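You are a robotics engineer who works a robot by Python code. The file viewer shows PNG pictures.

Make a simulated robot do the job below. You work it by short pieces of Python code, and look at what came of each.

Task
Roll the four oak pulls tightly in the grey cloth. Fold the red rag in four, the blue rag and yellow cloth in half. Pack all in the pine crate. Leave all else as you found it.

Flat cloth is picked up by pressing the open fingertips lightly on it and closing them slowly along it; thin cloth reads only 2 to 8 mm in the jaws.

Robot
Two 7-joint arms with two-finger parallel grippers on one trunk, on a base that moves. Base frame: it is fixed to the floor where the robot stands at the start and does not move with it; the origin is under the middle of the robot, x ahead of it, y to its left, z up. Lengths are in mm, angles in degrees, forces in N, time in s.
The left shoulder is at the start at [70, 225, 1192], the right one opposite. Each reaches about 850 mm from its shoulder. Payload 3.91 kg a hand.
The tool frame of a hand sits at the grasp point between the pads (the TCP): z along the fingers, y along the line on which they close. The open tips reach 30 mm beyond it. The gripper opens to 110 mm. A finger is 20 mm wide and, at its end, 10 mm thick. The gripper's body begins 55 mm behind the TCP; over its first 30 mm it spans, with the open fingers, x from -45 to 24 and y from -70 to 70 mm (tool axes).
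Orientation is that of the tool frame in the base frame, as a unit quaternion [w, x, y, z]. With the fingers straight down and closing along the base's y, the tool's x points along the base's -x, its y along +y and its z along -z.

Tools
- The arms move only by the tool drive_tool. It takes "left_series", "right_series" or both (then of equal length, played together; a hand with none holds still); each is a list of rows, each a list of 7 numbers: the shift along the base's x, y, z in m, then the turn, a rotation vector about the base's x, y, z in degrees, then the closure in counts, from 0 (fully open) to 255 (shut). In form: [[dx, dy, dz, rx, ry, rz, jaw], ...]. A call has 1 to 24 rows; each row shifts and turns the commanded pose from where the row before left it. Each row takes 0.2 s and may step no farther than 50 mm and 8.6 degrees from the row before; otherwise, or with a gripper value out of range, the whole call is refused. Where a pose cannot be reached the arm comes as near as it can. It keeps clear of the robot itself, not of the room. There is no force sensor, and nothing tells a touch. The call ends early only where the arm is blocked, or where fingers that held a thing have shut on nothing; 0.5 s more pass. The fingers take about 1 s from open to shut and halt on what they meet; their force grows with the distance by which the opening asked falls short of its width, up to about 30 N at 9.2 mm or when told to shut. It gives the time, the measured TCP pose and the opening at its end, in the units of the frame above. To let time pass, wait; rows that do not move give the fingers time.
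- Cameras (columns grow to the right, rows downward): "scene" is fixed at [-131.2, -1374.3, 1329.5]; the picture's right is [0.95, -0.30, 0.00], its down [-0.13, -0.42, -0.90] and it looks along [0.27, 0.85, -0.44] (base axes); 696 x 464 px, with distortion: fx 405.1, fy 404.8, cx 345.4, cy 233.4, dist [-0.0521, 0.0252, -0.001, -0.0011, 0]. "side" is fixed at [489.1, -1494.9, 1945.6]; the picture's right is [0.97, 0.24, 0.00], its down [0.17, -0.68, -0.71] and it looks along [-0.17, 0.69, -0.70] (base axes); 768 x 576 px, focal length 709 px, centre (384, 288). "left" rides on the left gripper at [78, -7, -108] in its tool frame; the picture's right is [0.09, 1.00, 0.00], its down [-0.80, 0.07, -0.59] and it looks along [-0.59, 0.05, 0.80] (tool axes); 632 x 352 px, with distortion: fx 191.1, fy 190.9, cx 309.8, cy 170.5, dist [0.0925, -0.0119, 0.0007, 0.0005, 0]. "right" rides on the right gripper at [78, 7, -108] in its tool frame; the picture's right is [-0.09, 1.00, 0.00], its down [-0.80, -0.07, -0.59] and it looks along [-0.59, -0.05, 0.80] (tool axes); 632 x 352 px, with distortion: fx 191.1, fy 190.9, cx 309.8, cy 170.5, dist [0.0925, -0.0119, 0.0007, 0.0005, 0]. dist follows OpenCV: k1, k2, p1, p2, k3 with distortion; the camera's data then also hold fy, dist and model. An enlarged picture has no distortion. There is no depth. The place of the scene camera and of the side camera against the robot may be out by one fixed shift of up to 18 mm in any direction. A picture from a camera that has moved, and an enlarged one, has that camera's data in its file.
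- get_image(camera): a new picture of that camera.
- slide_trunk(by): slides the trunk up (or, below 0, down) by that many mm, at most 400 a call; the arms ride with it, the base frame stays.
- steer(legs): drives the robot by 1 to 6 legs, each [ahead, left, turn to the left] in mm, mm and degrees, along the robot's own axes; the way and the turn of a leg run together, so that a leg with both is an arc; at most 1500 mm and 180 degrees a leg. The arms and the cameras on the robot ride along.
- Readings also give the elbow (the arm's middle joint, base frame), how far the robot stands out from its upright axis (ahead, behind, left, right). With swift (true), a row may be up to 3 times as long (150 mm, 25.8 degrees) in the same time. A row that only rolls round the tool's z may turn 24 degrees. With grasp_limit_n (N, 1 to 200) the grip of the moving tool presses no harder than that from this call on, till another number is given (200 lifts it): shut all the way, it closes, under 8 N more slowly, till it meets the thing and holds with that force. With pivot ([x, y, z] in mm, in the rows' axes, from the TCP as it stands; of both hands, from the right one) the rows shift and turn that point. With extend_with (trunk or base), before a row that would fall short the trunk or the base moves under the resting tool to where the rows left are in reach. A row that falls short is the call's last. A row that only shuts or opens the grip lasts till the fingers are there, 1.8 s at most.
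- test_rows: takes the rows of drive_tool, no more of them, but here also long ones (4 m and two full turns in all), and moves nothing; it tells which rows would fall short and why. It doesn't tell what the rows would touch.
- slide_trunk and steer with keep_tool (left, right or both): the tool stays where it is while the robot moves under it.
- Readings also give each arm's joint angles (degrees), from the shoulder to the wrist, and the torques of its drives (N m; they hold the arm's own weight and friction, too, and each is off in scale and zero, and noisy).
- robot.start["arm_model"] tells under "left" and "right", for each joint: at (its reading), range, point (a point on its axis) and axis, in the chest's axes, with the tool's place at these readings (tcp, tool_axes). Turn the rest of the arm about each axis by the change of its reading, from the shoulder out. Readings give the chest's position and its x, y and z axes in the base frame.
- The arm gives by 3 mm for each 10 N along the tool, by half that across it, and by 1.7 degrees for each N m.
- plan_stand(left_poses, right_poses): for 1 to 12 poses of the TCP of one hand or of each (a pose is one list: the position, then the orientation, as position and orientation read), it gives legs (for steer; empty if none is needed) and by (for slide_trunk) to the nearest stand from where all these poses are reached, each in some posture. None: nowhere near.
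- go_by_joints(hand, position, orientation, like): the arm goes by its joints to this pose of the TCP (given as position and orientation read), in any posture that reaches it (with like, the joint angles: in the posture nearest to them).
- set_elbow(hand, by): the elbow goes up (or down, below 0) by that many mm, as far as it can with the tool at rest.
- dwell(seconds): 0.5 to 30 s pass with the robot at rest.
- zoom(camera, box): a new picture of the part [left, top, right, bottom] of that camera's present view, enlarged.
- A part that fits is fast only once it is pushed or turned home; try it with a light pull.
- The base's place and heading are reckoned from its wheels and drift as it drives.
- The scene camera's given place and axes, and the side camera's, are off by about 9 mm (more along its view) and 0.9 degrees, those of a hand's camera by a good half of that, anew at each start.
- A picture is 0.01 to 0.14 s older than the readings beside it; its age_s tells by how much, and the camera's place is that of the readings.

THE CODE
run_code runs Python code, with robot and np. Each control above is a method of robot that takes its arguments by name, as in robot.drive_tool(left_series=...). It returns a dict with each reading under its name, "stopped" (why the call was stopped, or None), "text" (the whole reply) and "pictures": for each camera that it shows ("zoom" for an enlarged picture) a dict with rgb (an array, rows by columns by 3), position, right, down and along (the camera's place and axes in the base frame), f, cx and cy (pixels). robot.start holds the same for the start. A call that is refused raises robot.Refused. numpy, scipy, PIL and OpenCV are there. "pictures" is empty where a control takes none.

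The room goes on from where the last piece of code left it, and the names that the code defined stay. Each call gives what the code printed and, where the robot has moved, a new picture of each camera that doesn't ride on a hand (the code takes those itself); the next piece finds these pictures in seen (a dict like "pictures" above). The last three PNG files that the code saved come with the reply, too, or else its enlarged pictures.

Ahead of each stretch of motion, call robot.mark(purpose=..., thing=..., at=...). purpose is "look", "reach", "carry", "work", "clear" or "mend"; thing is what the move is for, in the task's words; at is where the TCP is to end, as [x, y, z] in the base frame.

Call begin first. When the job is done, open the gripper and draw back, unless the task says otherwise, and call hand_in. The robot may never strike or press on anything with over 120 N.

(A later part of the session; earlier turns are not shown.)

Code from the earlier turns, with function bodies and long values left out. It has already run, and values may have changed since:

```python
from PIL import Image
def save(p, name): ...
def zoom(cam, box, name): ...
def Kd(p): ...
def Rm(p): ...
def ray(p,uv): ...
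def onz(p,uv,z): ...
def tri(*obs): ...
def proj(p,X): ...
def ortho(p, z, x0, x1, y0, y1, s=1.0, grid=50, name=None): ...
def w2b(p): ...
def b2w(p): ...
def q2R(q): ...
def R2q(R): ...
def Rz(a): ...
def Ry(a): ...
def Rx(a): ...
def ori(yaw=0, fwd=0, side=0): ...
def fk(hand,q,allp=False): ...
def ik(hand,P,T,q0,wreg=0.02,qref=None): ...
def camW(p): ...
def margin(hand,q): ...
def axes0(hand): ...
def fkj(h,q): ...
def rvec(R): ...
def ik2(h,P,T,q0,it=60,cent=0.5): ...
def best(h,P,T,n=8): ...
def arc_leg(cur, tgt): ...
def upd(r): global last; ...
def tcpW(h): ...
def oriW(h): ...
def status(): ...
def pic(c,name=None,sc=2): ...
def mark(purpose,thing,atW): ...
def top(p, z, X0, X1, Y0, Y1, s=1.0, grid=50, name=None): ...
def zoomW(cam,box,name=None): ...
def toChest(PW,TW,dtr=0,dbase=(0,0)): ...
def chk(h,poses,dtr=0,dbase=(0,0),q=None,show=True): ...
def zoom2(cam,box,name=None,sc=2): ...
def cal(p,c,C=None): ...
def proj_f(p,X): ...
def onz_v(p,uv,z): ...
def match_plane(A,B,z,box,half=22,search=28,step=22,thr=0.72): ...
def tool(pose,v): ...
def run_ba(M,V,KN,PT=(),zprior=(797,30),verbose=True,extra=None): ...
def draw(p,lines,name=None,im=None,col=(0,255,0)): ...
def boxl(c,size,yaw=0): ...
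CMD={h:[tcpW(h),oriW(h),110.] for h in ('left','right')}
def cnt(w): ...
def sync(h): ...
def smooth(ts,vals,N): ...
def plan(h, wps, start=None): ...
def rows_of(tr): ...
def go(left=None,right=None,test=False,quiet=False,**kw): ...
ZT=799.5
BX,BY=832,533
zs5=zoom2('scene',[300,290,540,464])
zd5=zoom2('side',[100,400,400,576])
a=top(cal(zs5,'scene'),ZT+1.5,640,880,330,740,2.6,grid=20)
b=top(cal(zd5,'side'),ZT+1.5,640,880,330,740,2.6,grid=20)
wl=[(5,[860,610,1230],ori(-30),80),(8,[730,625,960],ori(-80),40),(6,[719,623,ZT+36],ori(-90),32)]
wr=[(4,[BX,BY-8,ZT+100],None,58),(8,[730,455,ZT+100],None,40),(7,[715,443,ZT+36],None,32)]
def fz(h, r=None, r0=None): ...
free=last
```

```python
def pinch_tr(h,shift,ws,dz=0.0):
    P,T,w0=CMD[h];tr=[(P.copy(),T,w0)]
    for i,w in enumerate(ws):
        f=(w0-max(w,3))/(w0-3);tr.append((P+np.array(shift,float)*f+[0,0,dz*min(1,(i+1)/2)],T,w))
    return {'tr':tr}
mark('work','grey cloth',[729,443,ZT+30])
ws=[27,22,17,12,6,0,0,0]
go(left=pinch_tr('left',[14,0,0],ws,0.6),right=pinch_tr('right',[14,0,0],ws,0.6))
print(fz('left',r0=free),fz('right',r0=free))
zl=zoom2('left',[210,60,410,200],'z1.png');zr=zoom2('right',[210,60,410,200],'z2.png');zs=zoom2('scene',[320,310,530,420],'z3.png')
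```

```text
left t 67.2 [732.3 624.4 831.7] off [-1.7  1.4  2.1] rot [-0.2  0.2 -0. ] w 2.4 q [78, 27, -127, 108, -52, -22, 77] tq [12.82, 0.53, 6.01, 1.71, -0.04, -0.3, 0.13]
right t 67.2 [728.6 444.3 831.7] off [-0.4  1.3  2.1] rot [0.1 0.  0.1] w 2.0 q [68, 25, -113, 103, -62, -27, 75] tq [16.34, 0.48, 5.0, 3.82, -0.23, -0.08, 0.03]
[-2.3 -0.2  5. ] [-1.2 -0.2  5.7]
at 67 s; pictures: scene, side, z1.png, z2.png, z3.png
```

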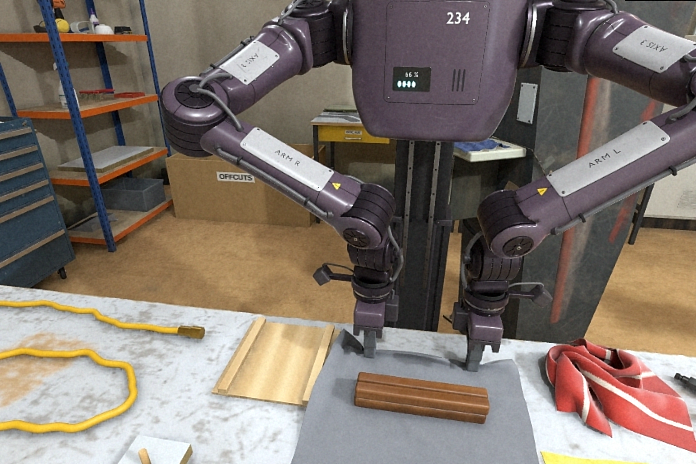

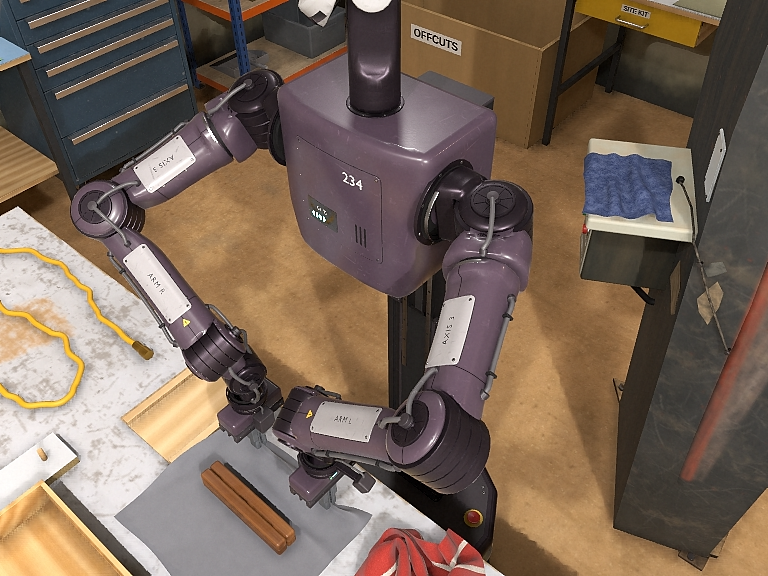

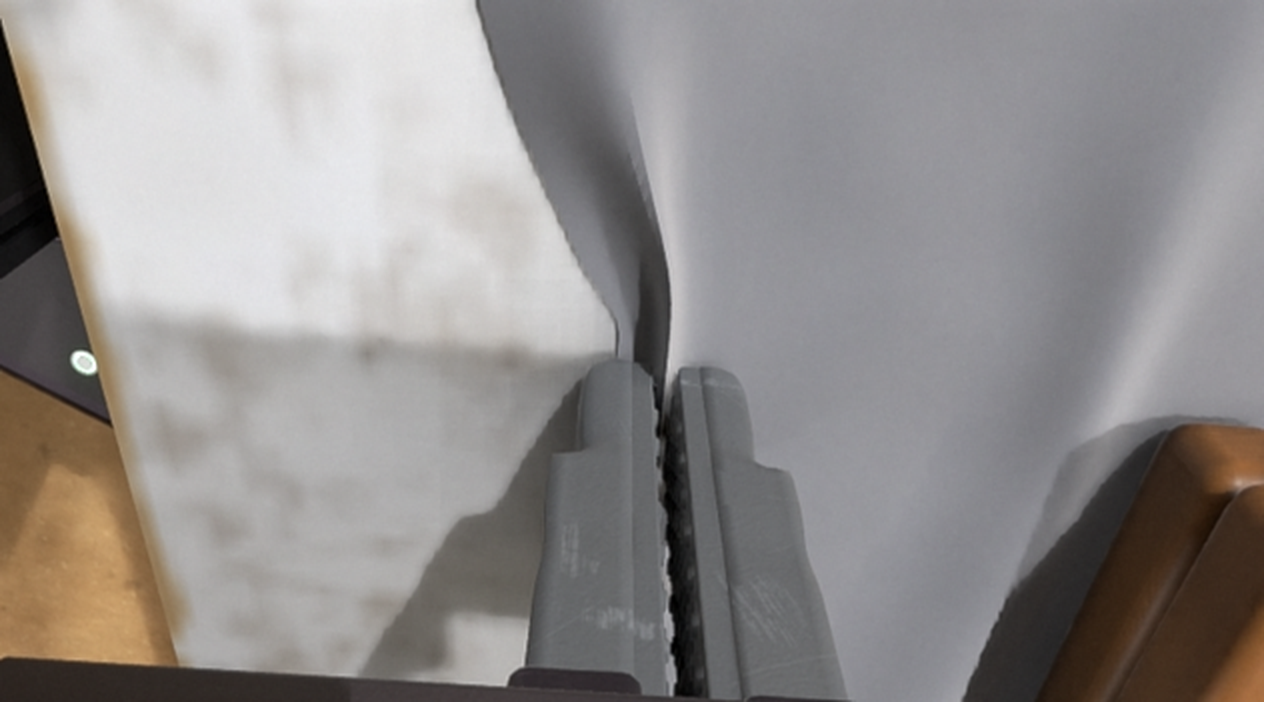

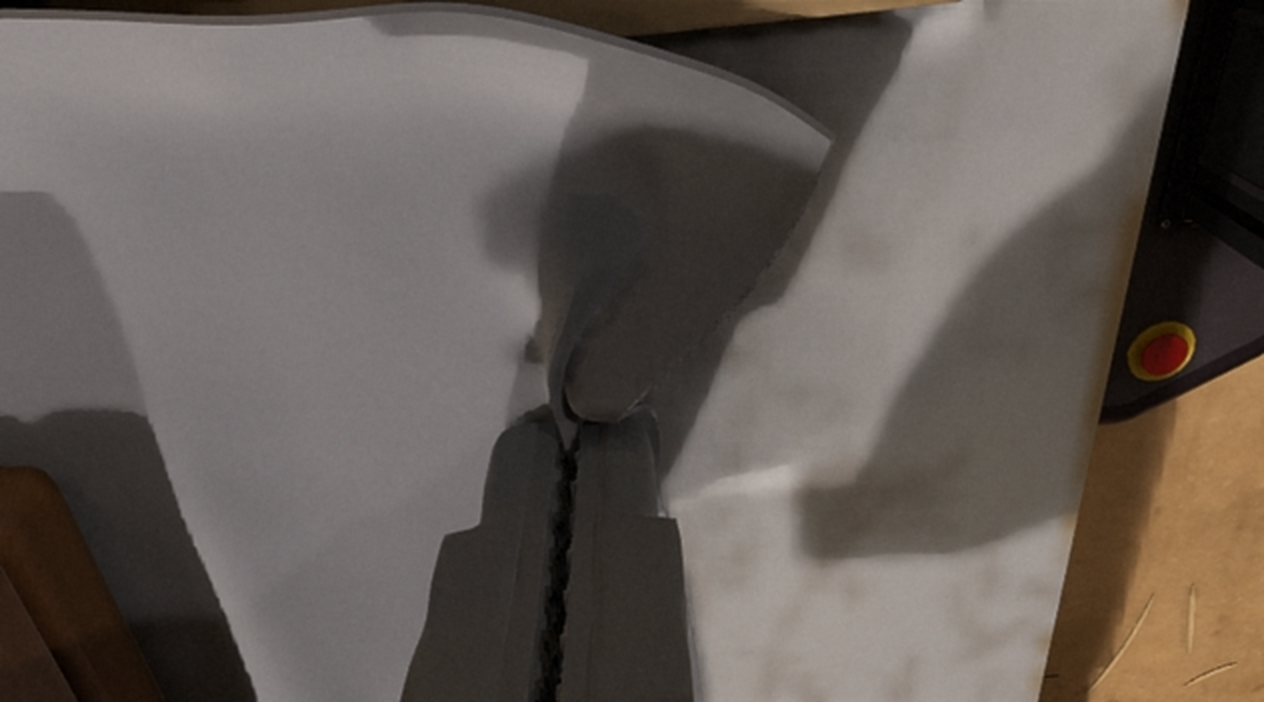

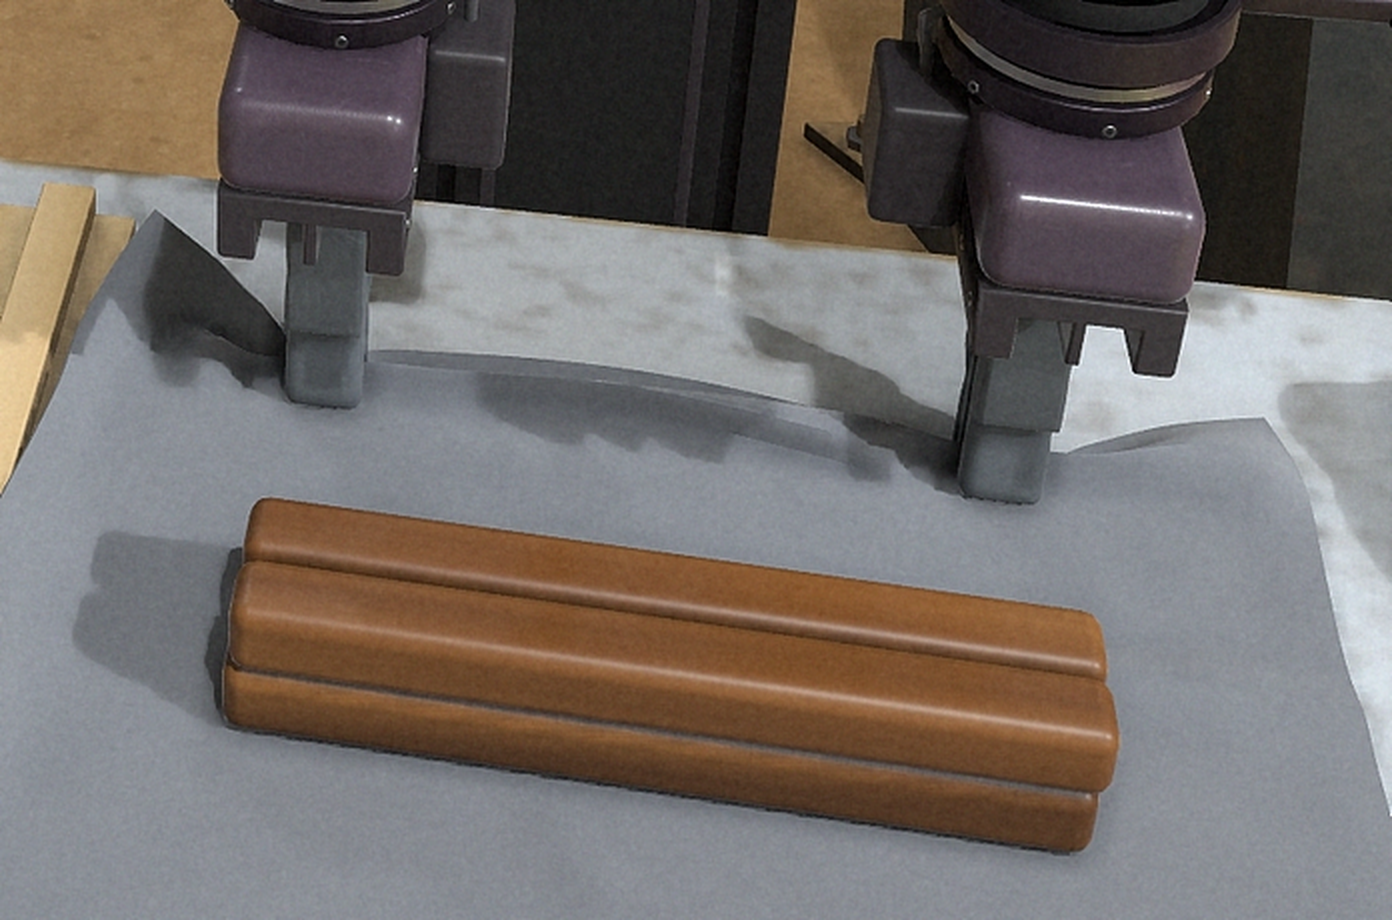

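```python
def tip2tcp(tip,T): return np.array(tip,float)-30*T[:,2]
def tipW(h): return tcpW(h)+30*oriW(h)[:,2]
YAW={'left':-90,'right':90}
def flapA(h):
    P,T,w=CMD[h];Y=P[1];tip0=P+30*T[:,2];L=812-tip0[0]-2
    pts=[]
    for a,f in ((14,0),(32,-3),(55,-9),(80,-15)):
        pts.append(([812-L*np.cos(np.radians(a)),Y,801+L*np.sin(np.radians(a))],f))
    for a,f in ((110,-21),(145,-26),(172,-30)):
        r=L-39+(a-90)/90*2
        pts.append(([813-r*np.cos(np.radians(a)),Y,840.5+r*np.sin(np.radians(a))],f))
    wp=[]
    for k,(t,f) in enumerate(pts):
        T=ori(YAW[h],f);wp.append((2,tip2tcp(t,T),T,0))
    print(h,np.round([p for p,f in pts]).tolist())
    return wp
wl,wr=flapA('left'),flapA('right')
go(left=wl,right=wr,test=True)
```

```text
left [[738.0, 623.0, 819.0], [748.0, 623.0, 841.0], [768.0, 623.0, 863.0], [799.0, 623.0, 876.0], [826.0, 623.0, 876.0], [844.0, 623.0, 862.0], [851.0, 623.0, 846.0]]
right [[733.0, 443.0, 821.0], [743.0, 443.0, 844.0], [766.0, 443.0, 867.0], [798.0, 443.0, 881.0], [828.0, 443.0, 880.0], [848.0, 443.0, 865.0], [856.0, 443.0, 847.0]]
left rows 14 max step 18.1 mm 3.2 deg
right rows 14 max step 19.1 mm 3.2 deg
  own ik left min margin 8 max err 0.0 [  79.    3. -126.   48.  -76.   37.   44.]
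  own ik right min margin 8 max err 0.0 [  78.   -5. -131.   40.  -76.   43.   44.]
every row is in reach
at 67 s; pictures: scene, side
```

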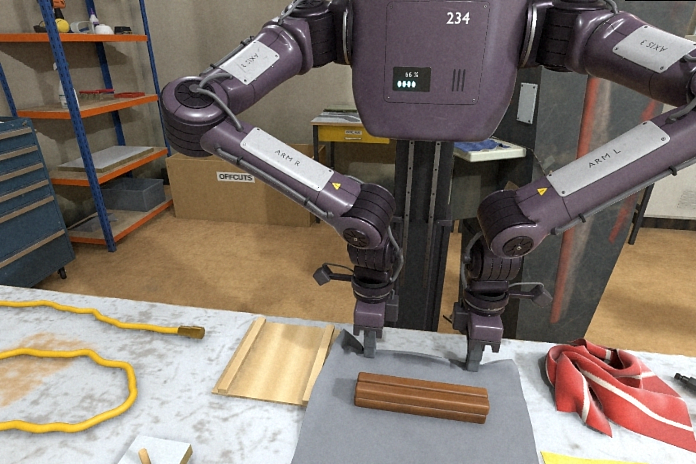

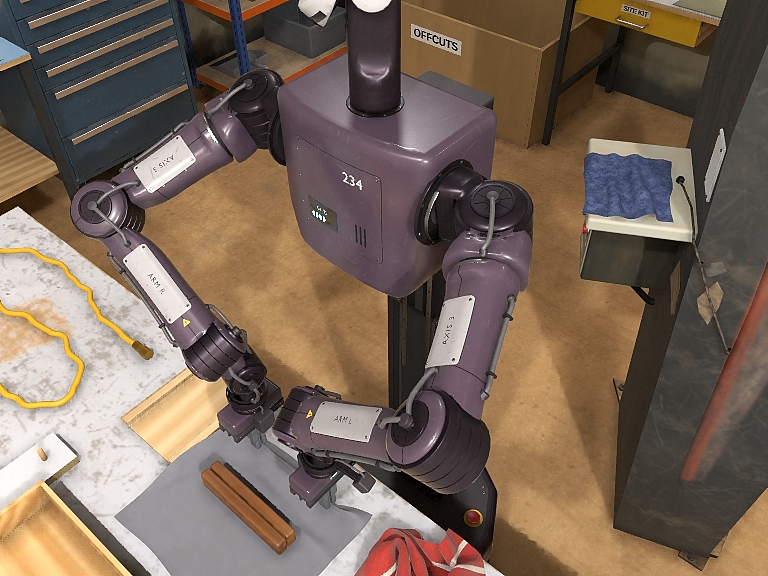

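```python
mark('work','grey cloth',wr[-1][1])
go(left=wl,right=wr)
zl=zoom2('left',[130,0,490,220],'z1.png');zr=zoom2('right',[130,0,490,220],'z2.png');zd=zoom2('side',[120,400,400,576],'z3.png')
```

```text
left t 71.3 [865.2 625.2 872. ] off [-1.2  2.2  0.1] rot [-0.1  0.   0.3] w 2.4 q [81, 5, -128, 54, -72, 38, 49] tq [19.14, 0.29, 6.28, -1.59, -0.55, 0.22, 0.12]
right t 71.3 [871.  443.6 872.3] off [-0.4  0.6 -0.3] rot [-0.1 -0.3 -0.1] w 2.0 q [78, -3, -127, 43, -77, 39, 45] tq [26.46, -0.24, 3.94, -3.04, -0.91, 0.47, -0.04]
at 71 s; pictures: scene, side, z1.png, z2.png, z3.png
```

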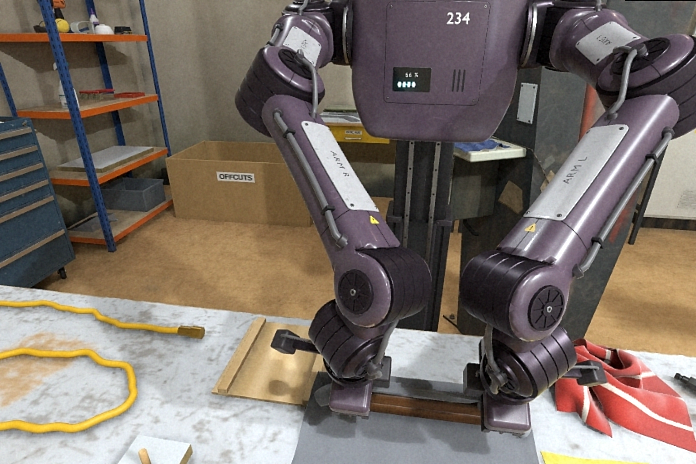

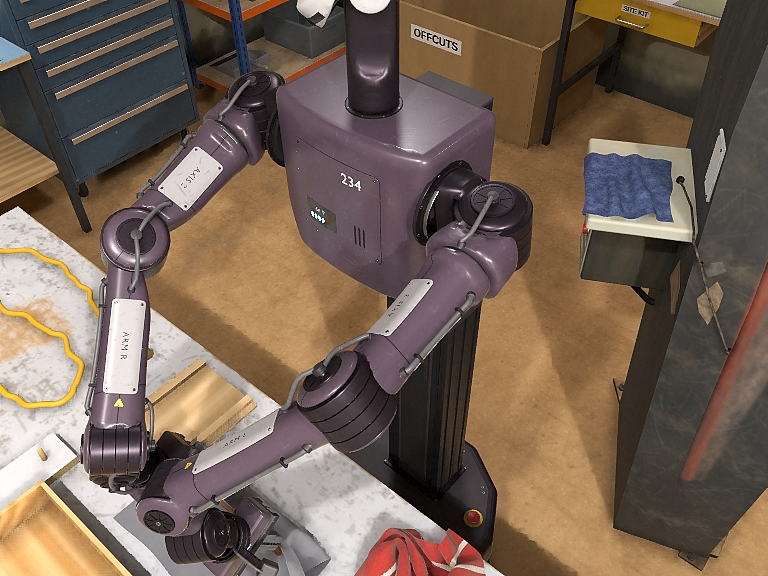

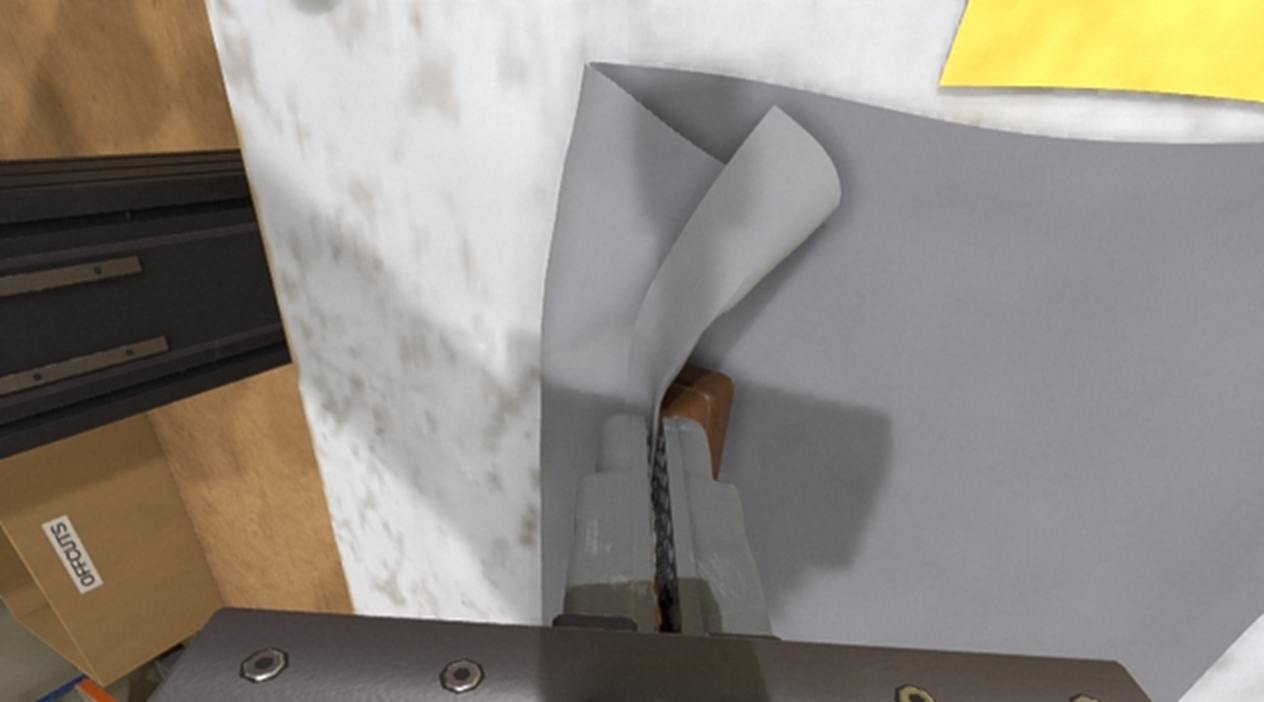

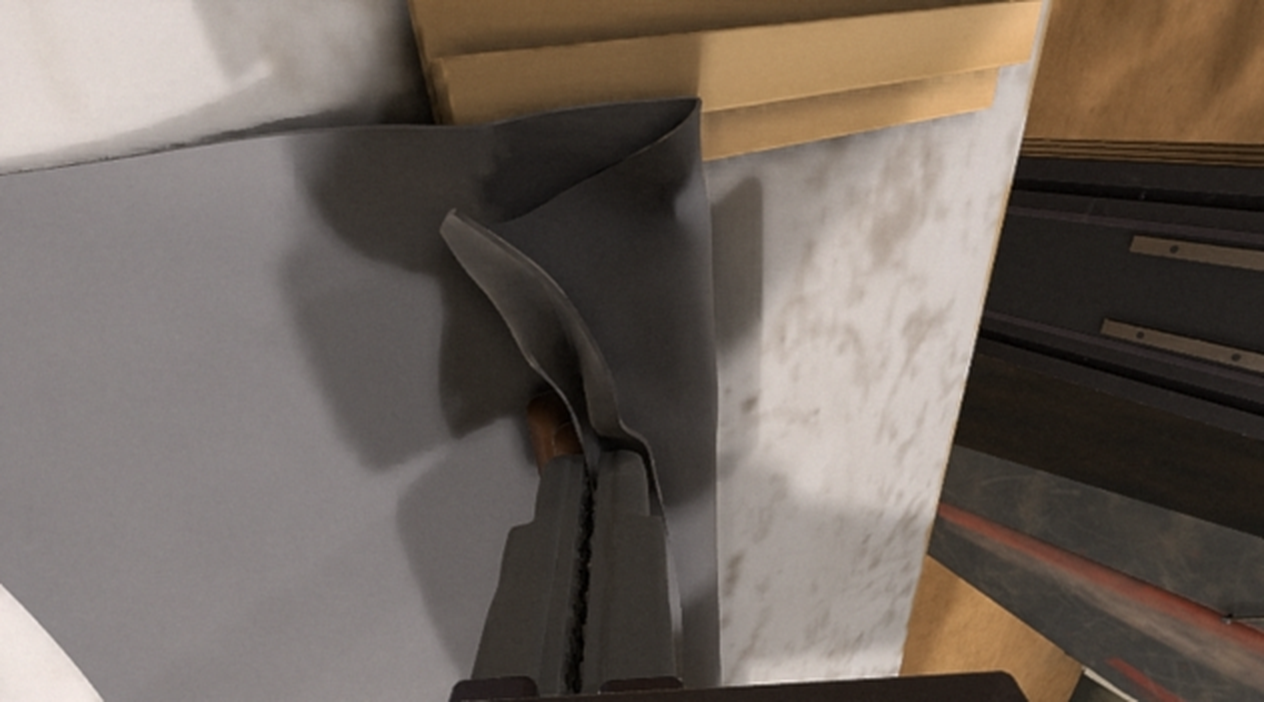

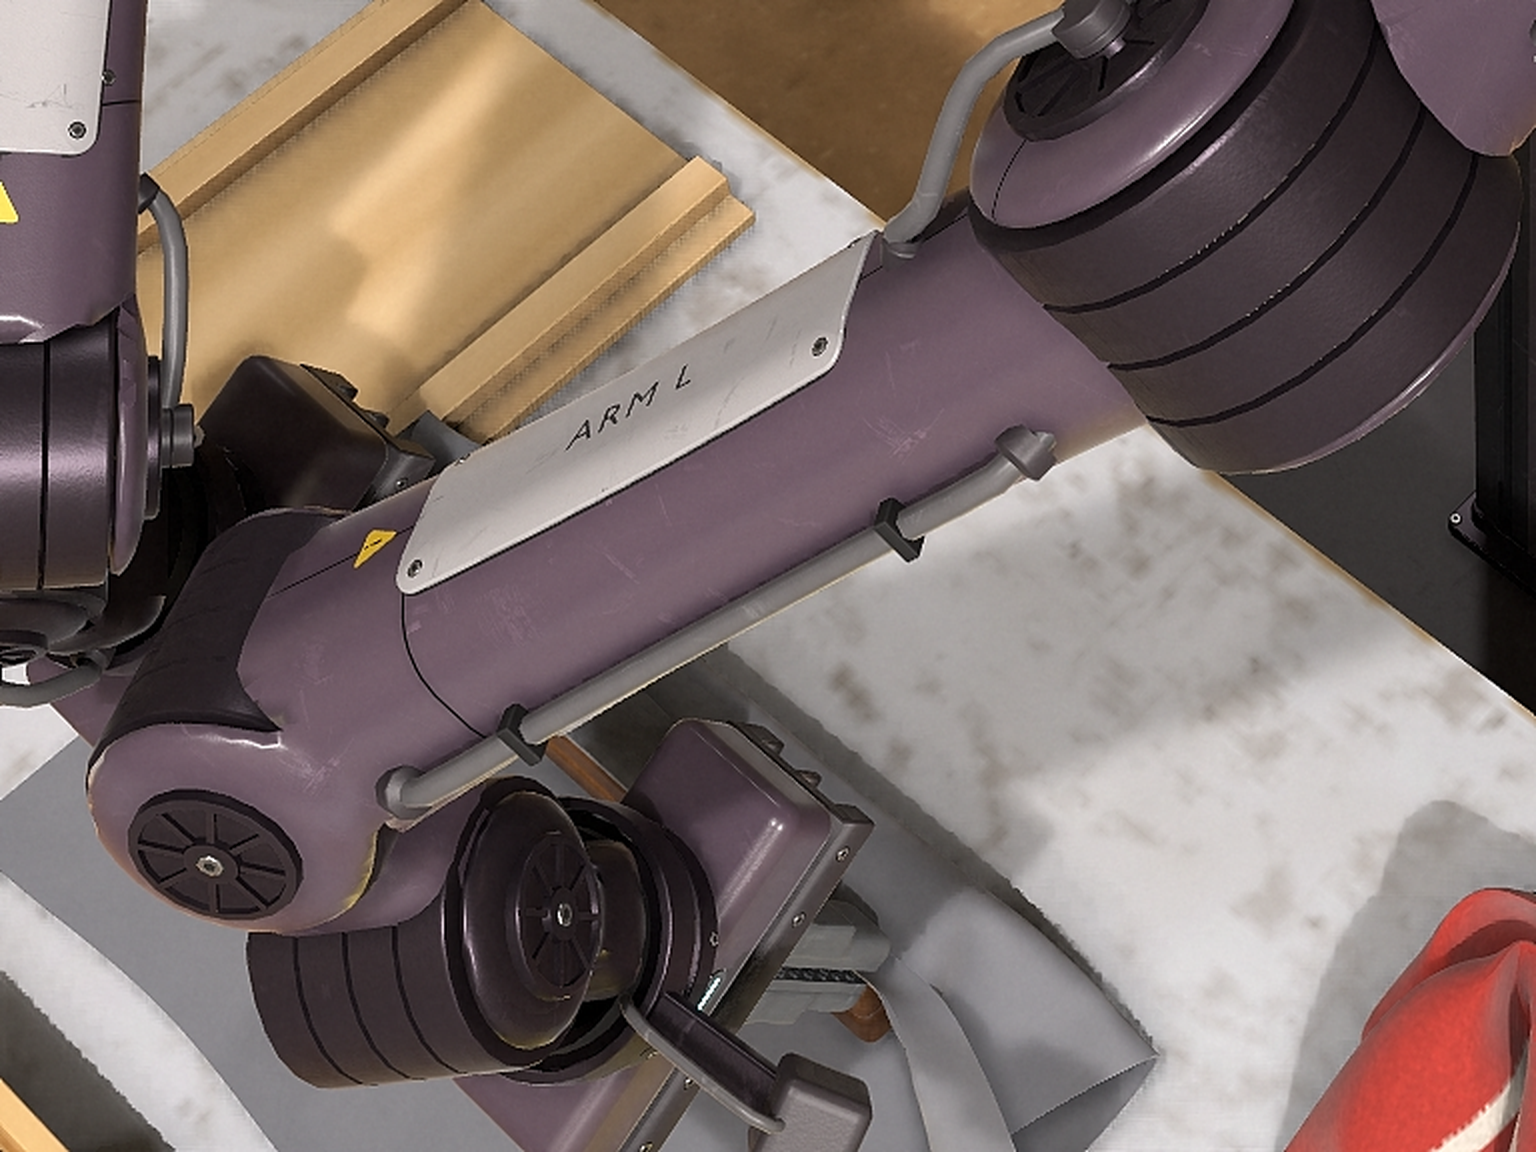

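```python
zs=zoom2('scene',[290,345,550,464],'z3.png')
```

```text
at 71 s; pictures: z3.png
```

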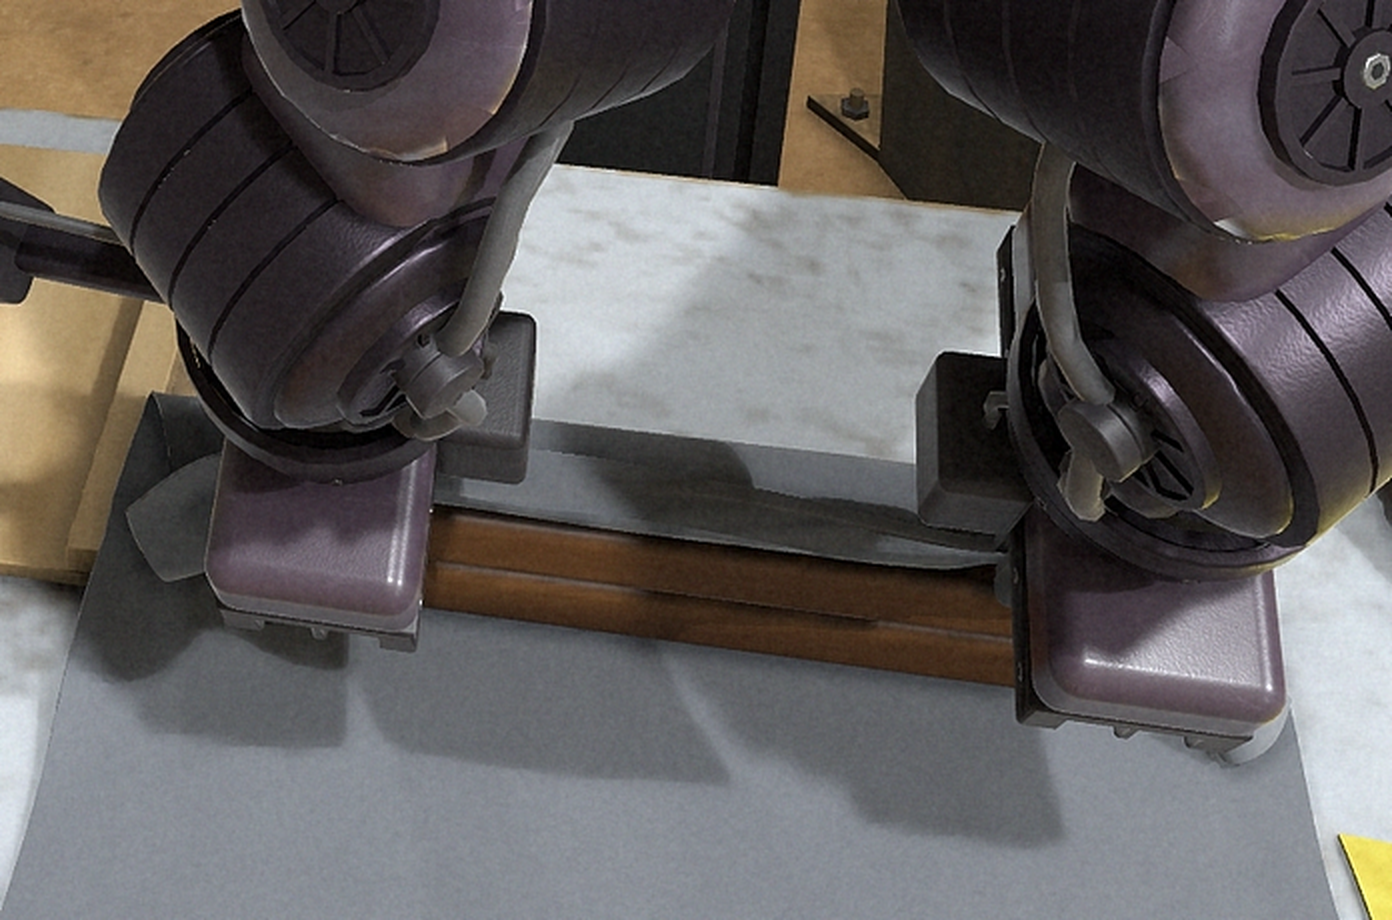

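```python
mark('clear','grey cloth',CMD['right'][0]+[12,0,-4])
d=np.array([12,0,-4.])
go(left=[(3,CMD['left'][0]+d,None,28)],right=[(3,CMD['right'][0]+d,None,28)])
zl=zoom2('left',[180,20,440,200],'z1.png');zr=zoom2('right',[180,20,440,200],'z2.png');zs=zoom2('scene',[290,345,550,464],'z3.png')
```

```text
left t 73.2 [876.9 624.5 868.2] off [-1.6  1.5  0.3] rot [-0.1  0.2  0.3] w 28.4 q [80, 2, -131, 48, -72, 41, 46] tq [19.22, -0.03, 5.53, -2.66, -0.63, 0.32, 0.09]
right t 73.2 [882.2 443.  868.1] off [-1.2 -0.  -0.5] rot [ 0. -0.  0.] w 28.0 q [78, -8, -135, 37, -74, 47, 44] tq [26.54, -0.6, 3.13, -4.3, -0.78, 0.5, 0.01]
at 73 s; pictures: scene, side, z1.png, z2.png, z3.png
```

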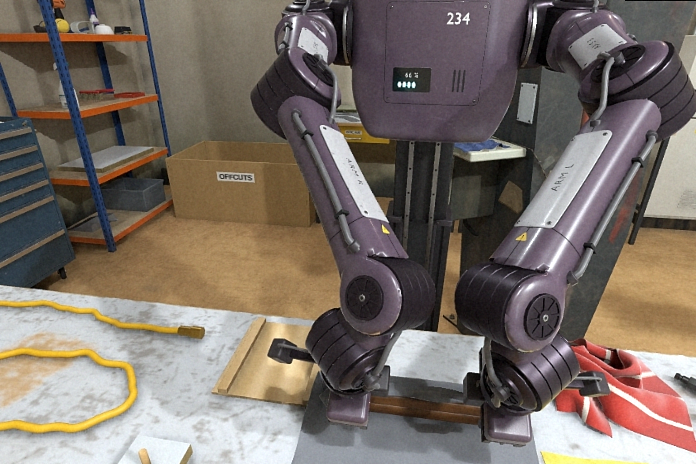

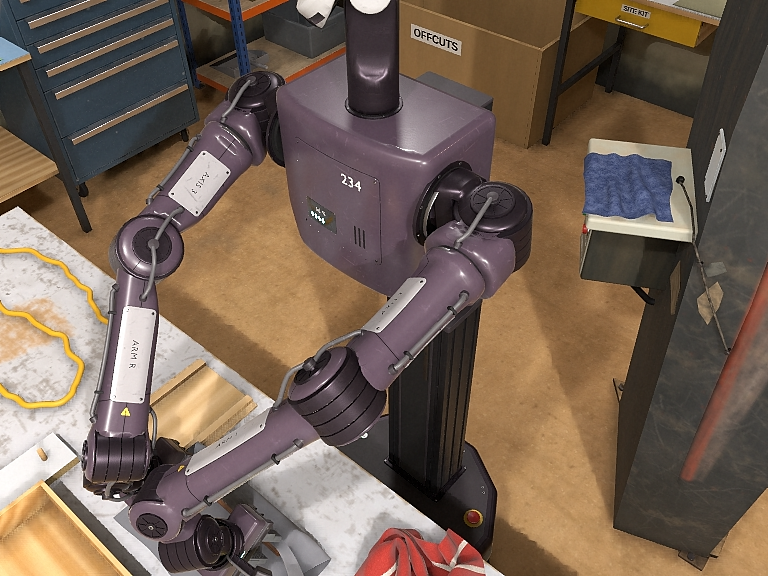

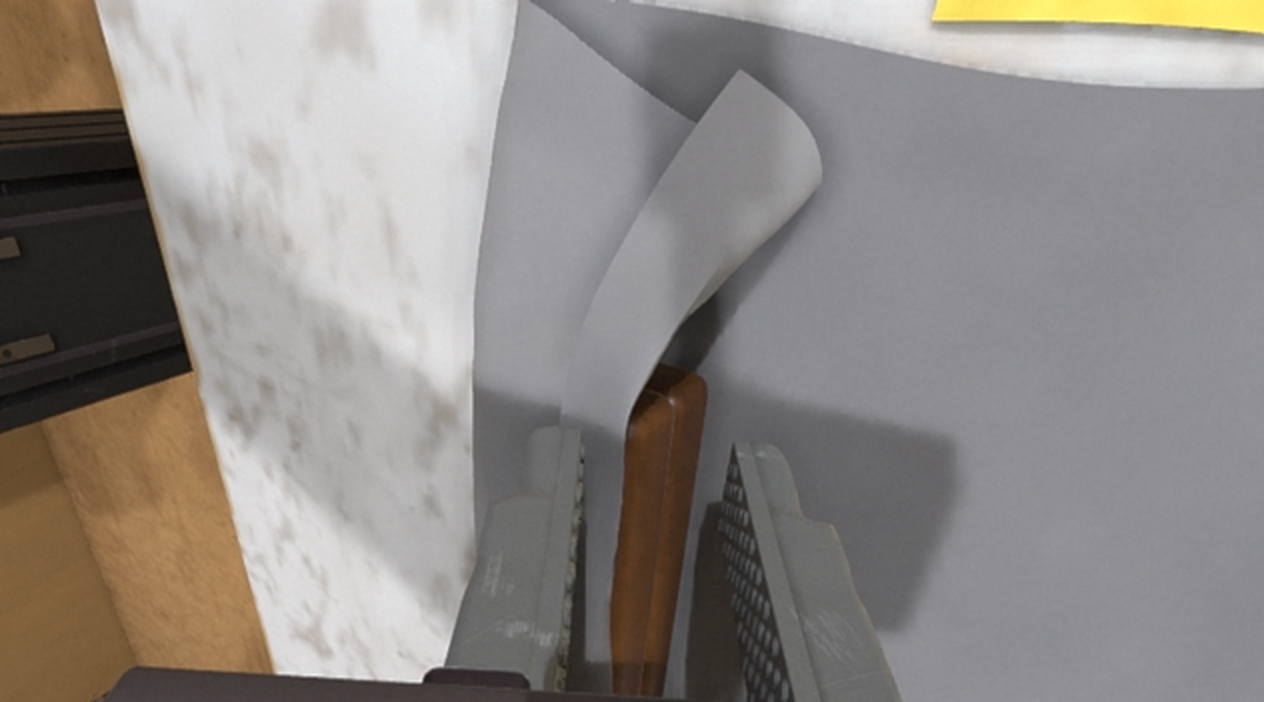

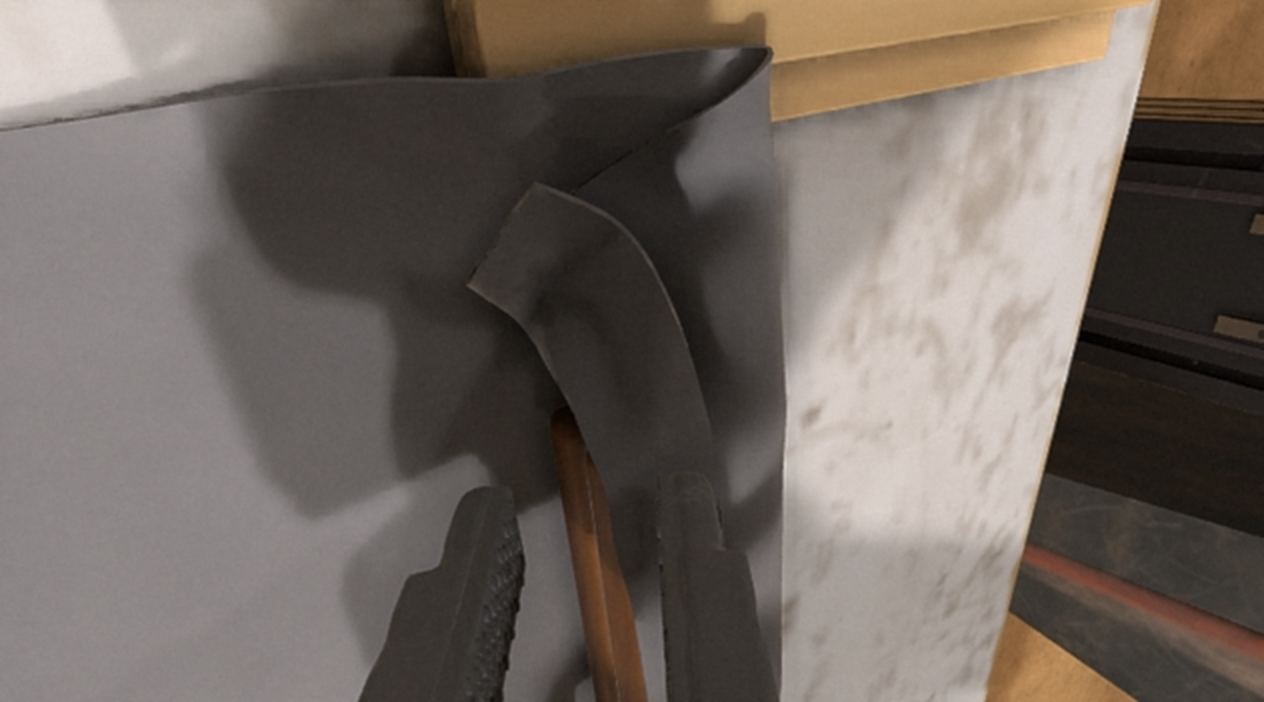

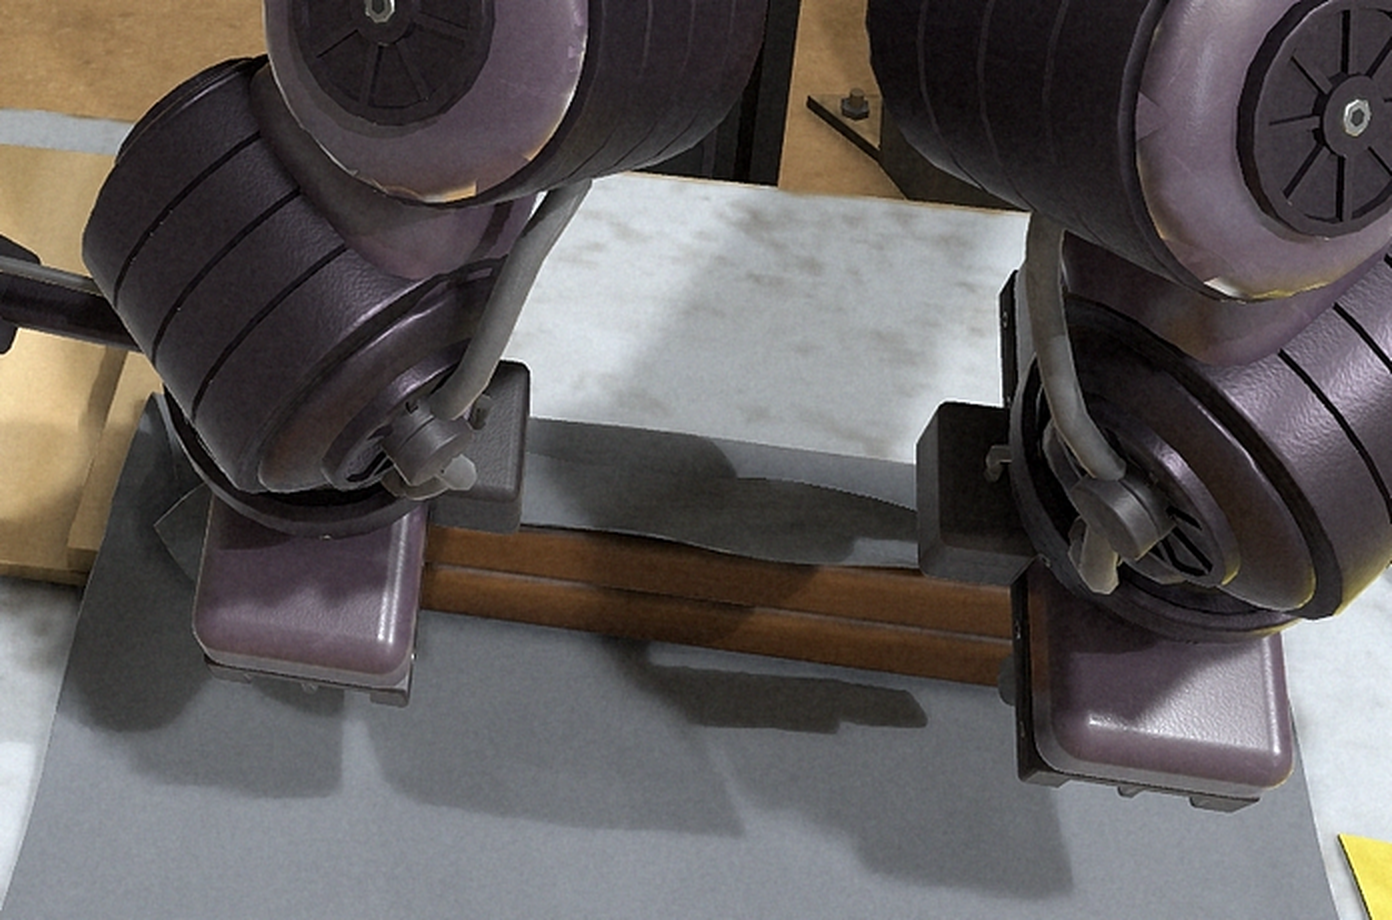

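```python
def at(h,tip,fwd=0,yaw=None,side=0):
    T=ori(YAW[h] if yaw is None else yaw,fwd,side);return tip2tcp(tip,T),T
mark('clear','grey cloth',[850,443,902])
go(left=[(2,*at('left',[864,623,858],-24),28),(4,*at('left',[850,623,872],0),32)],right=[(2,*at('right',[869,443,858],-24),28),(4,*at('right',[850,443,872],0),32)])
zl=zoom2('left',[160,0,460,200],'z1.png');zr=zoom2('right',[160,0,460,200],'z2.png');zs=zoom2('scene',[290,345,550,464],'z3.png')
```

```text
left t 75.4 [848.1 625.  903. ] off [-1.9  2.   1. ] rot [-0.  -0.   0.2] w 31.6 q [88, 27, -120, 98, -60, -6, 71] tq [16.46, -0.32, 8.69, -0.1, -0.03, 0.0, 0.09]
right t 75.4 [848.7 443.1 902. ] off [-1.3  0.1  0. ] rot [-0.   0.1 -0.2] w 31.2 q [86, 20, -117, 94, -62, -6, 73] tq [22.36, -0.08, 6.93, 0.84, -0.08, 0.08, -0.06]
at 75 s; pictures: scene, side, z1.png, z2.png, z3.png
```

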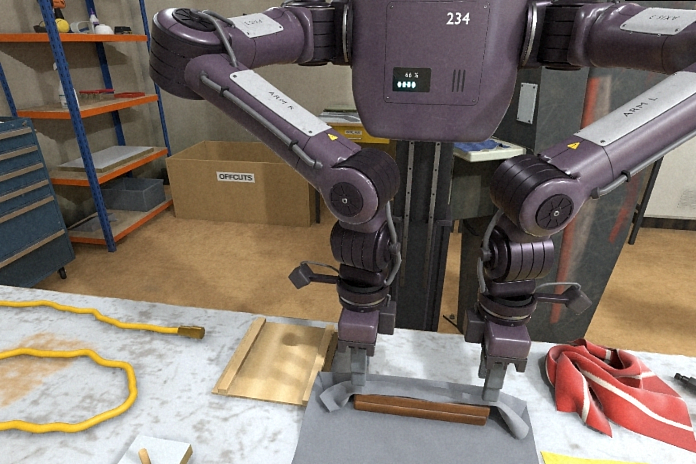

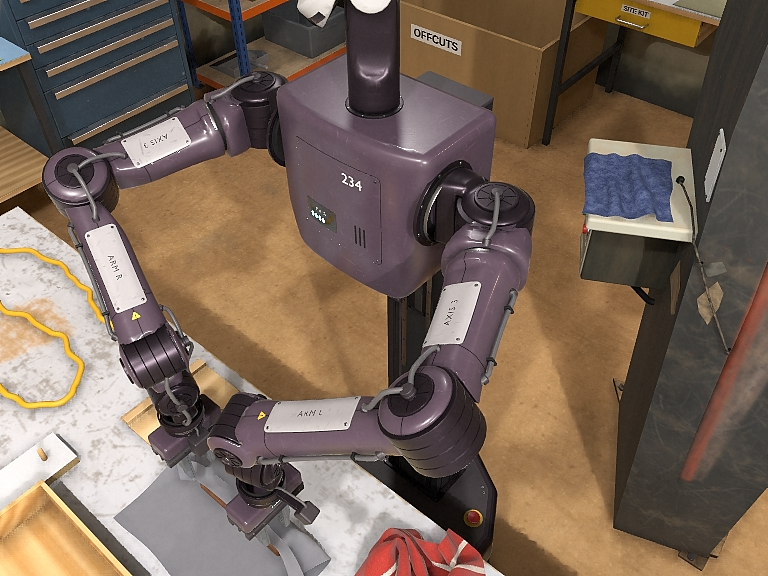

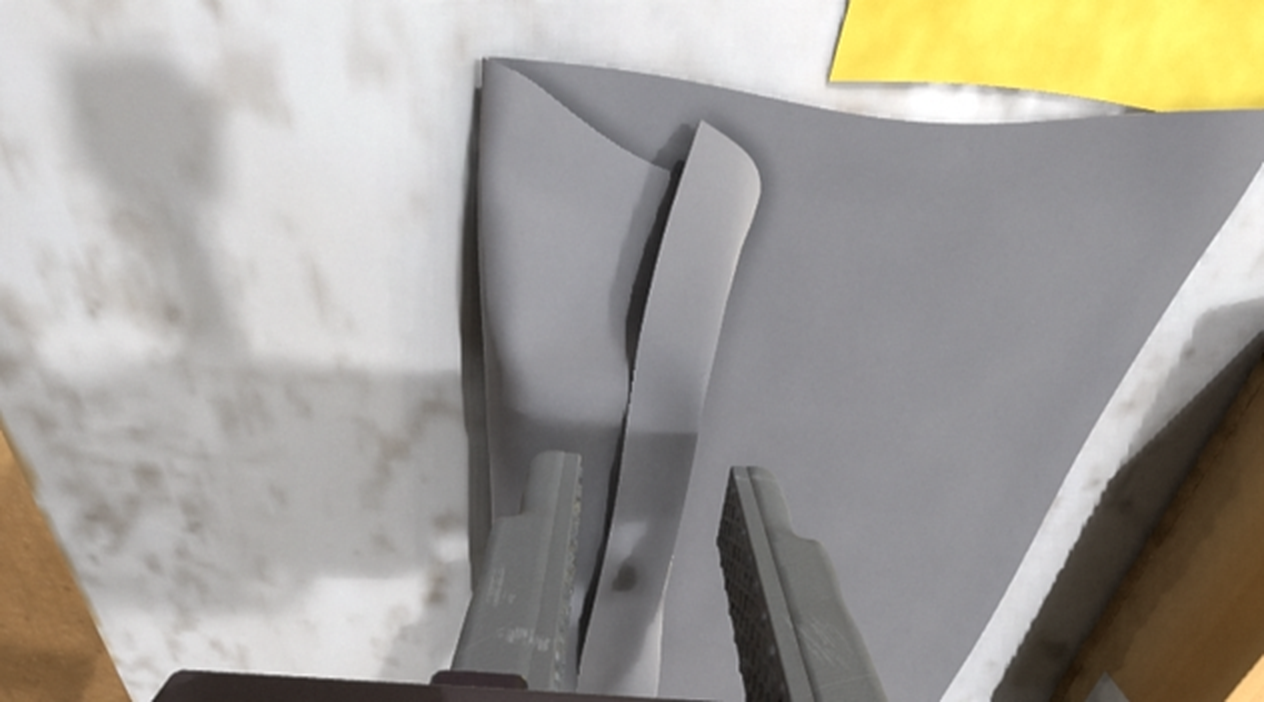

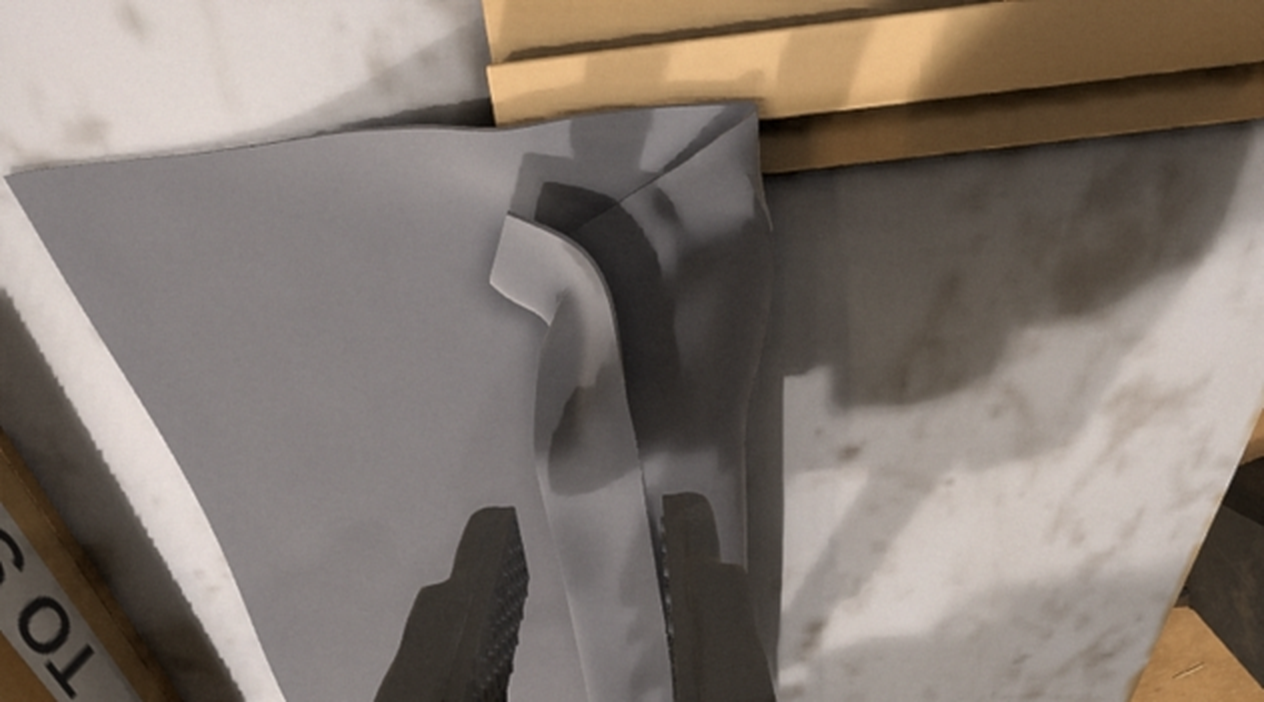

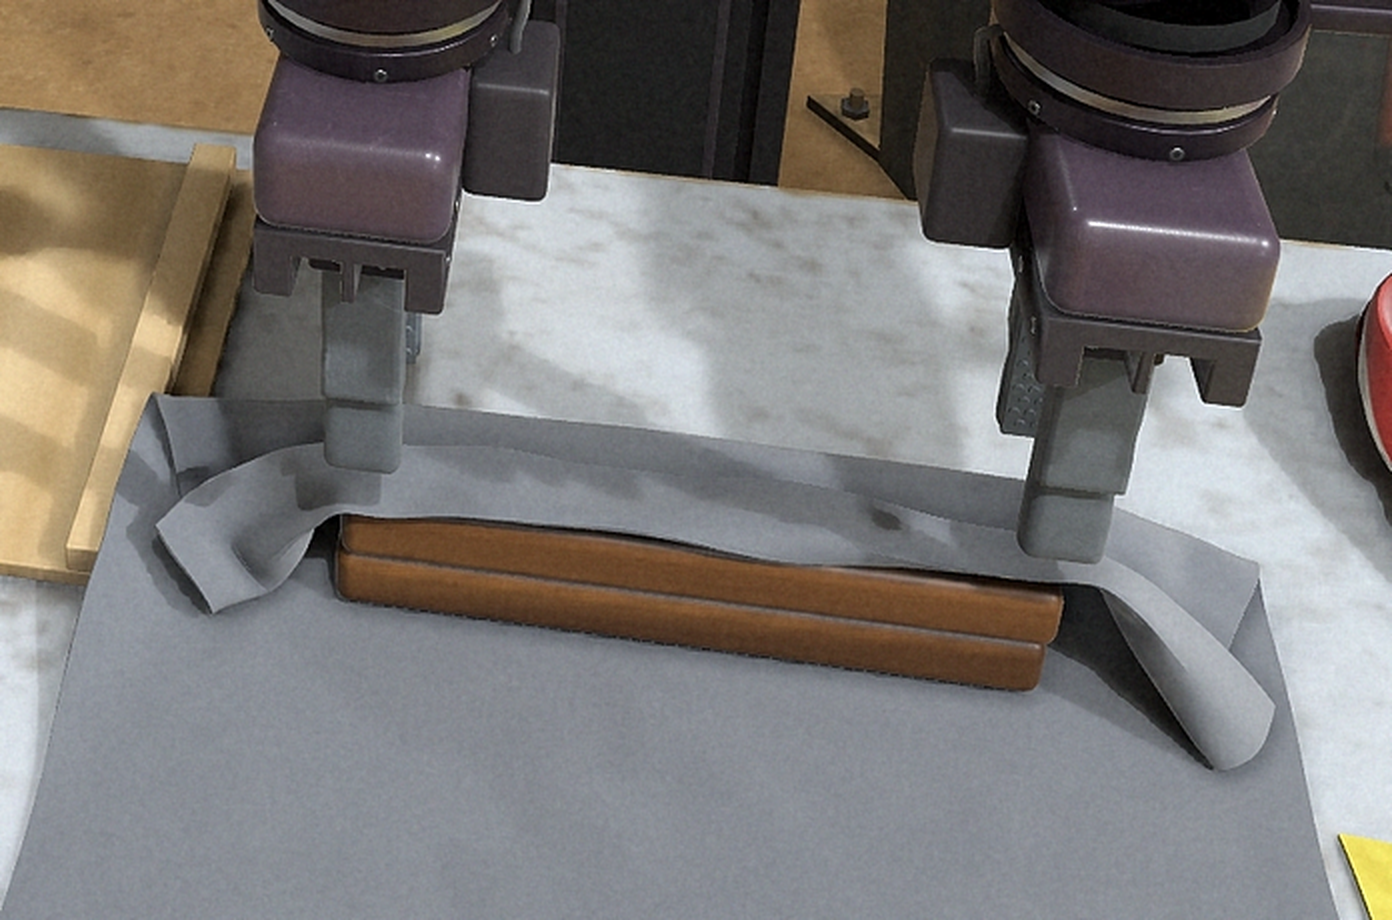

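```python
cl,cr,cs=cal(zl,'left'),cal(zr,'right'),cal(zs,'scene')
for z in (844,848,852,856,860):
    print(z,'L',np.round(onz(cl,(618,480),z)),np.round(onz(cl,(600,580),z)),'S',np.round(onz(cs,(1000,524),z)),np.round(onz(cs,(760,483),z)),np.round(onz(cs,(450,447),z)),'R',np.round(onz(cr,(645,500),z)),np.round(onz(cr,(665,640),z)))
    print('   apex L',np.round(onz(cl,(685,500),z)),'S',np.round(onz(cs,(1000,576),z)),np.round(onz(cs,(400,516),z)),'R',np.round(onz(cr,(550,560),z)))
print('far bottom',onz(cs,(345,598),803),onz(cs,(1030,688),803))
print('near top',onz(cl,(492,520),838),onz(cr,(745,520),838))
```

```text
844 L [842. 613. 844.] [840. 580. 844.] S [837. 618. 844.] [834. 552. 844.] [836. 464. 844.] R [837. 450. 844.] [834. 498. 844.]
   apex L [861. 609. 844.] S [856. 616. 844.] [863. 453. 844.] R [865. 466. 844.]
848 L [842. 615. 848.] [840. 583. 848.] S [841. 617. 848.] [838. 552. 848.] [840. 464. 848.] R [837. 448. 848.] [834. 495. 848.]
   apex L [860. 611. 848.] S [859. 615. 848.] [867. 453. 848.] R [864. 464. 848.]
852 L [842. 617. 852.] [840. 586. 852.] S [845. 616. 852.] [842. 551. 852.] [844. 464. 852.] R [837. 445. 852.] [834. 492. 852.]
   apex L [860. 613. 852.] S [863. 614. 852.] [871. 454. 852.] R [863. 461. 852.]
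856 L [842. 620. 856.] [840. 589. 856.] S [849. 615. 856.] [846. 551. 856.] [847. 465. 856.] R [837. 443. 856.] [834. 488. 856.]
   apex L [859. 616. 856.] S [867. 613. 856.] [874. 454. 856.] R [862. 459. 856.]
860 L [842. 622. 860.] [839. 592. 860.] S [853. 614. 860.] [850. 550. 860.] [851. 465. 860.] R [837. 441. 860.] [834. 485. 860.]
   apex L [859. 618. 860.] S [871. 612. 860.] [878. 454. 860.] R [862. 456. 860.]
far bottom [858.45726955 436.80291129 803.        ] [855.26356183 629.19919115 803.        ]
near top [807.6282892  593.97192064 838.        ] [809.43983074 461.7209937  838.        ]
at 75 s; pictures: none, as the robot has not moved
```

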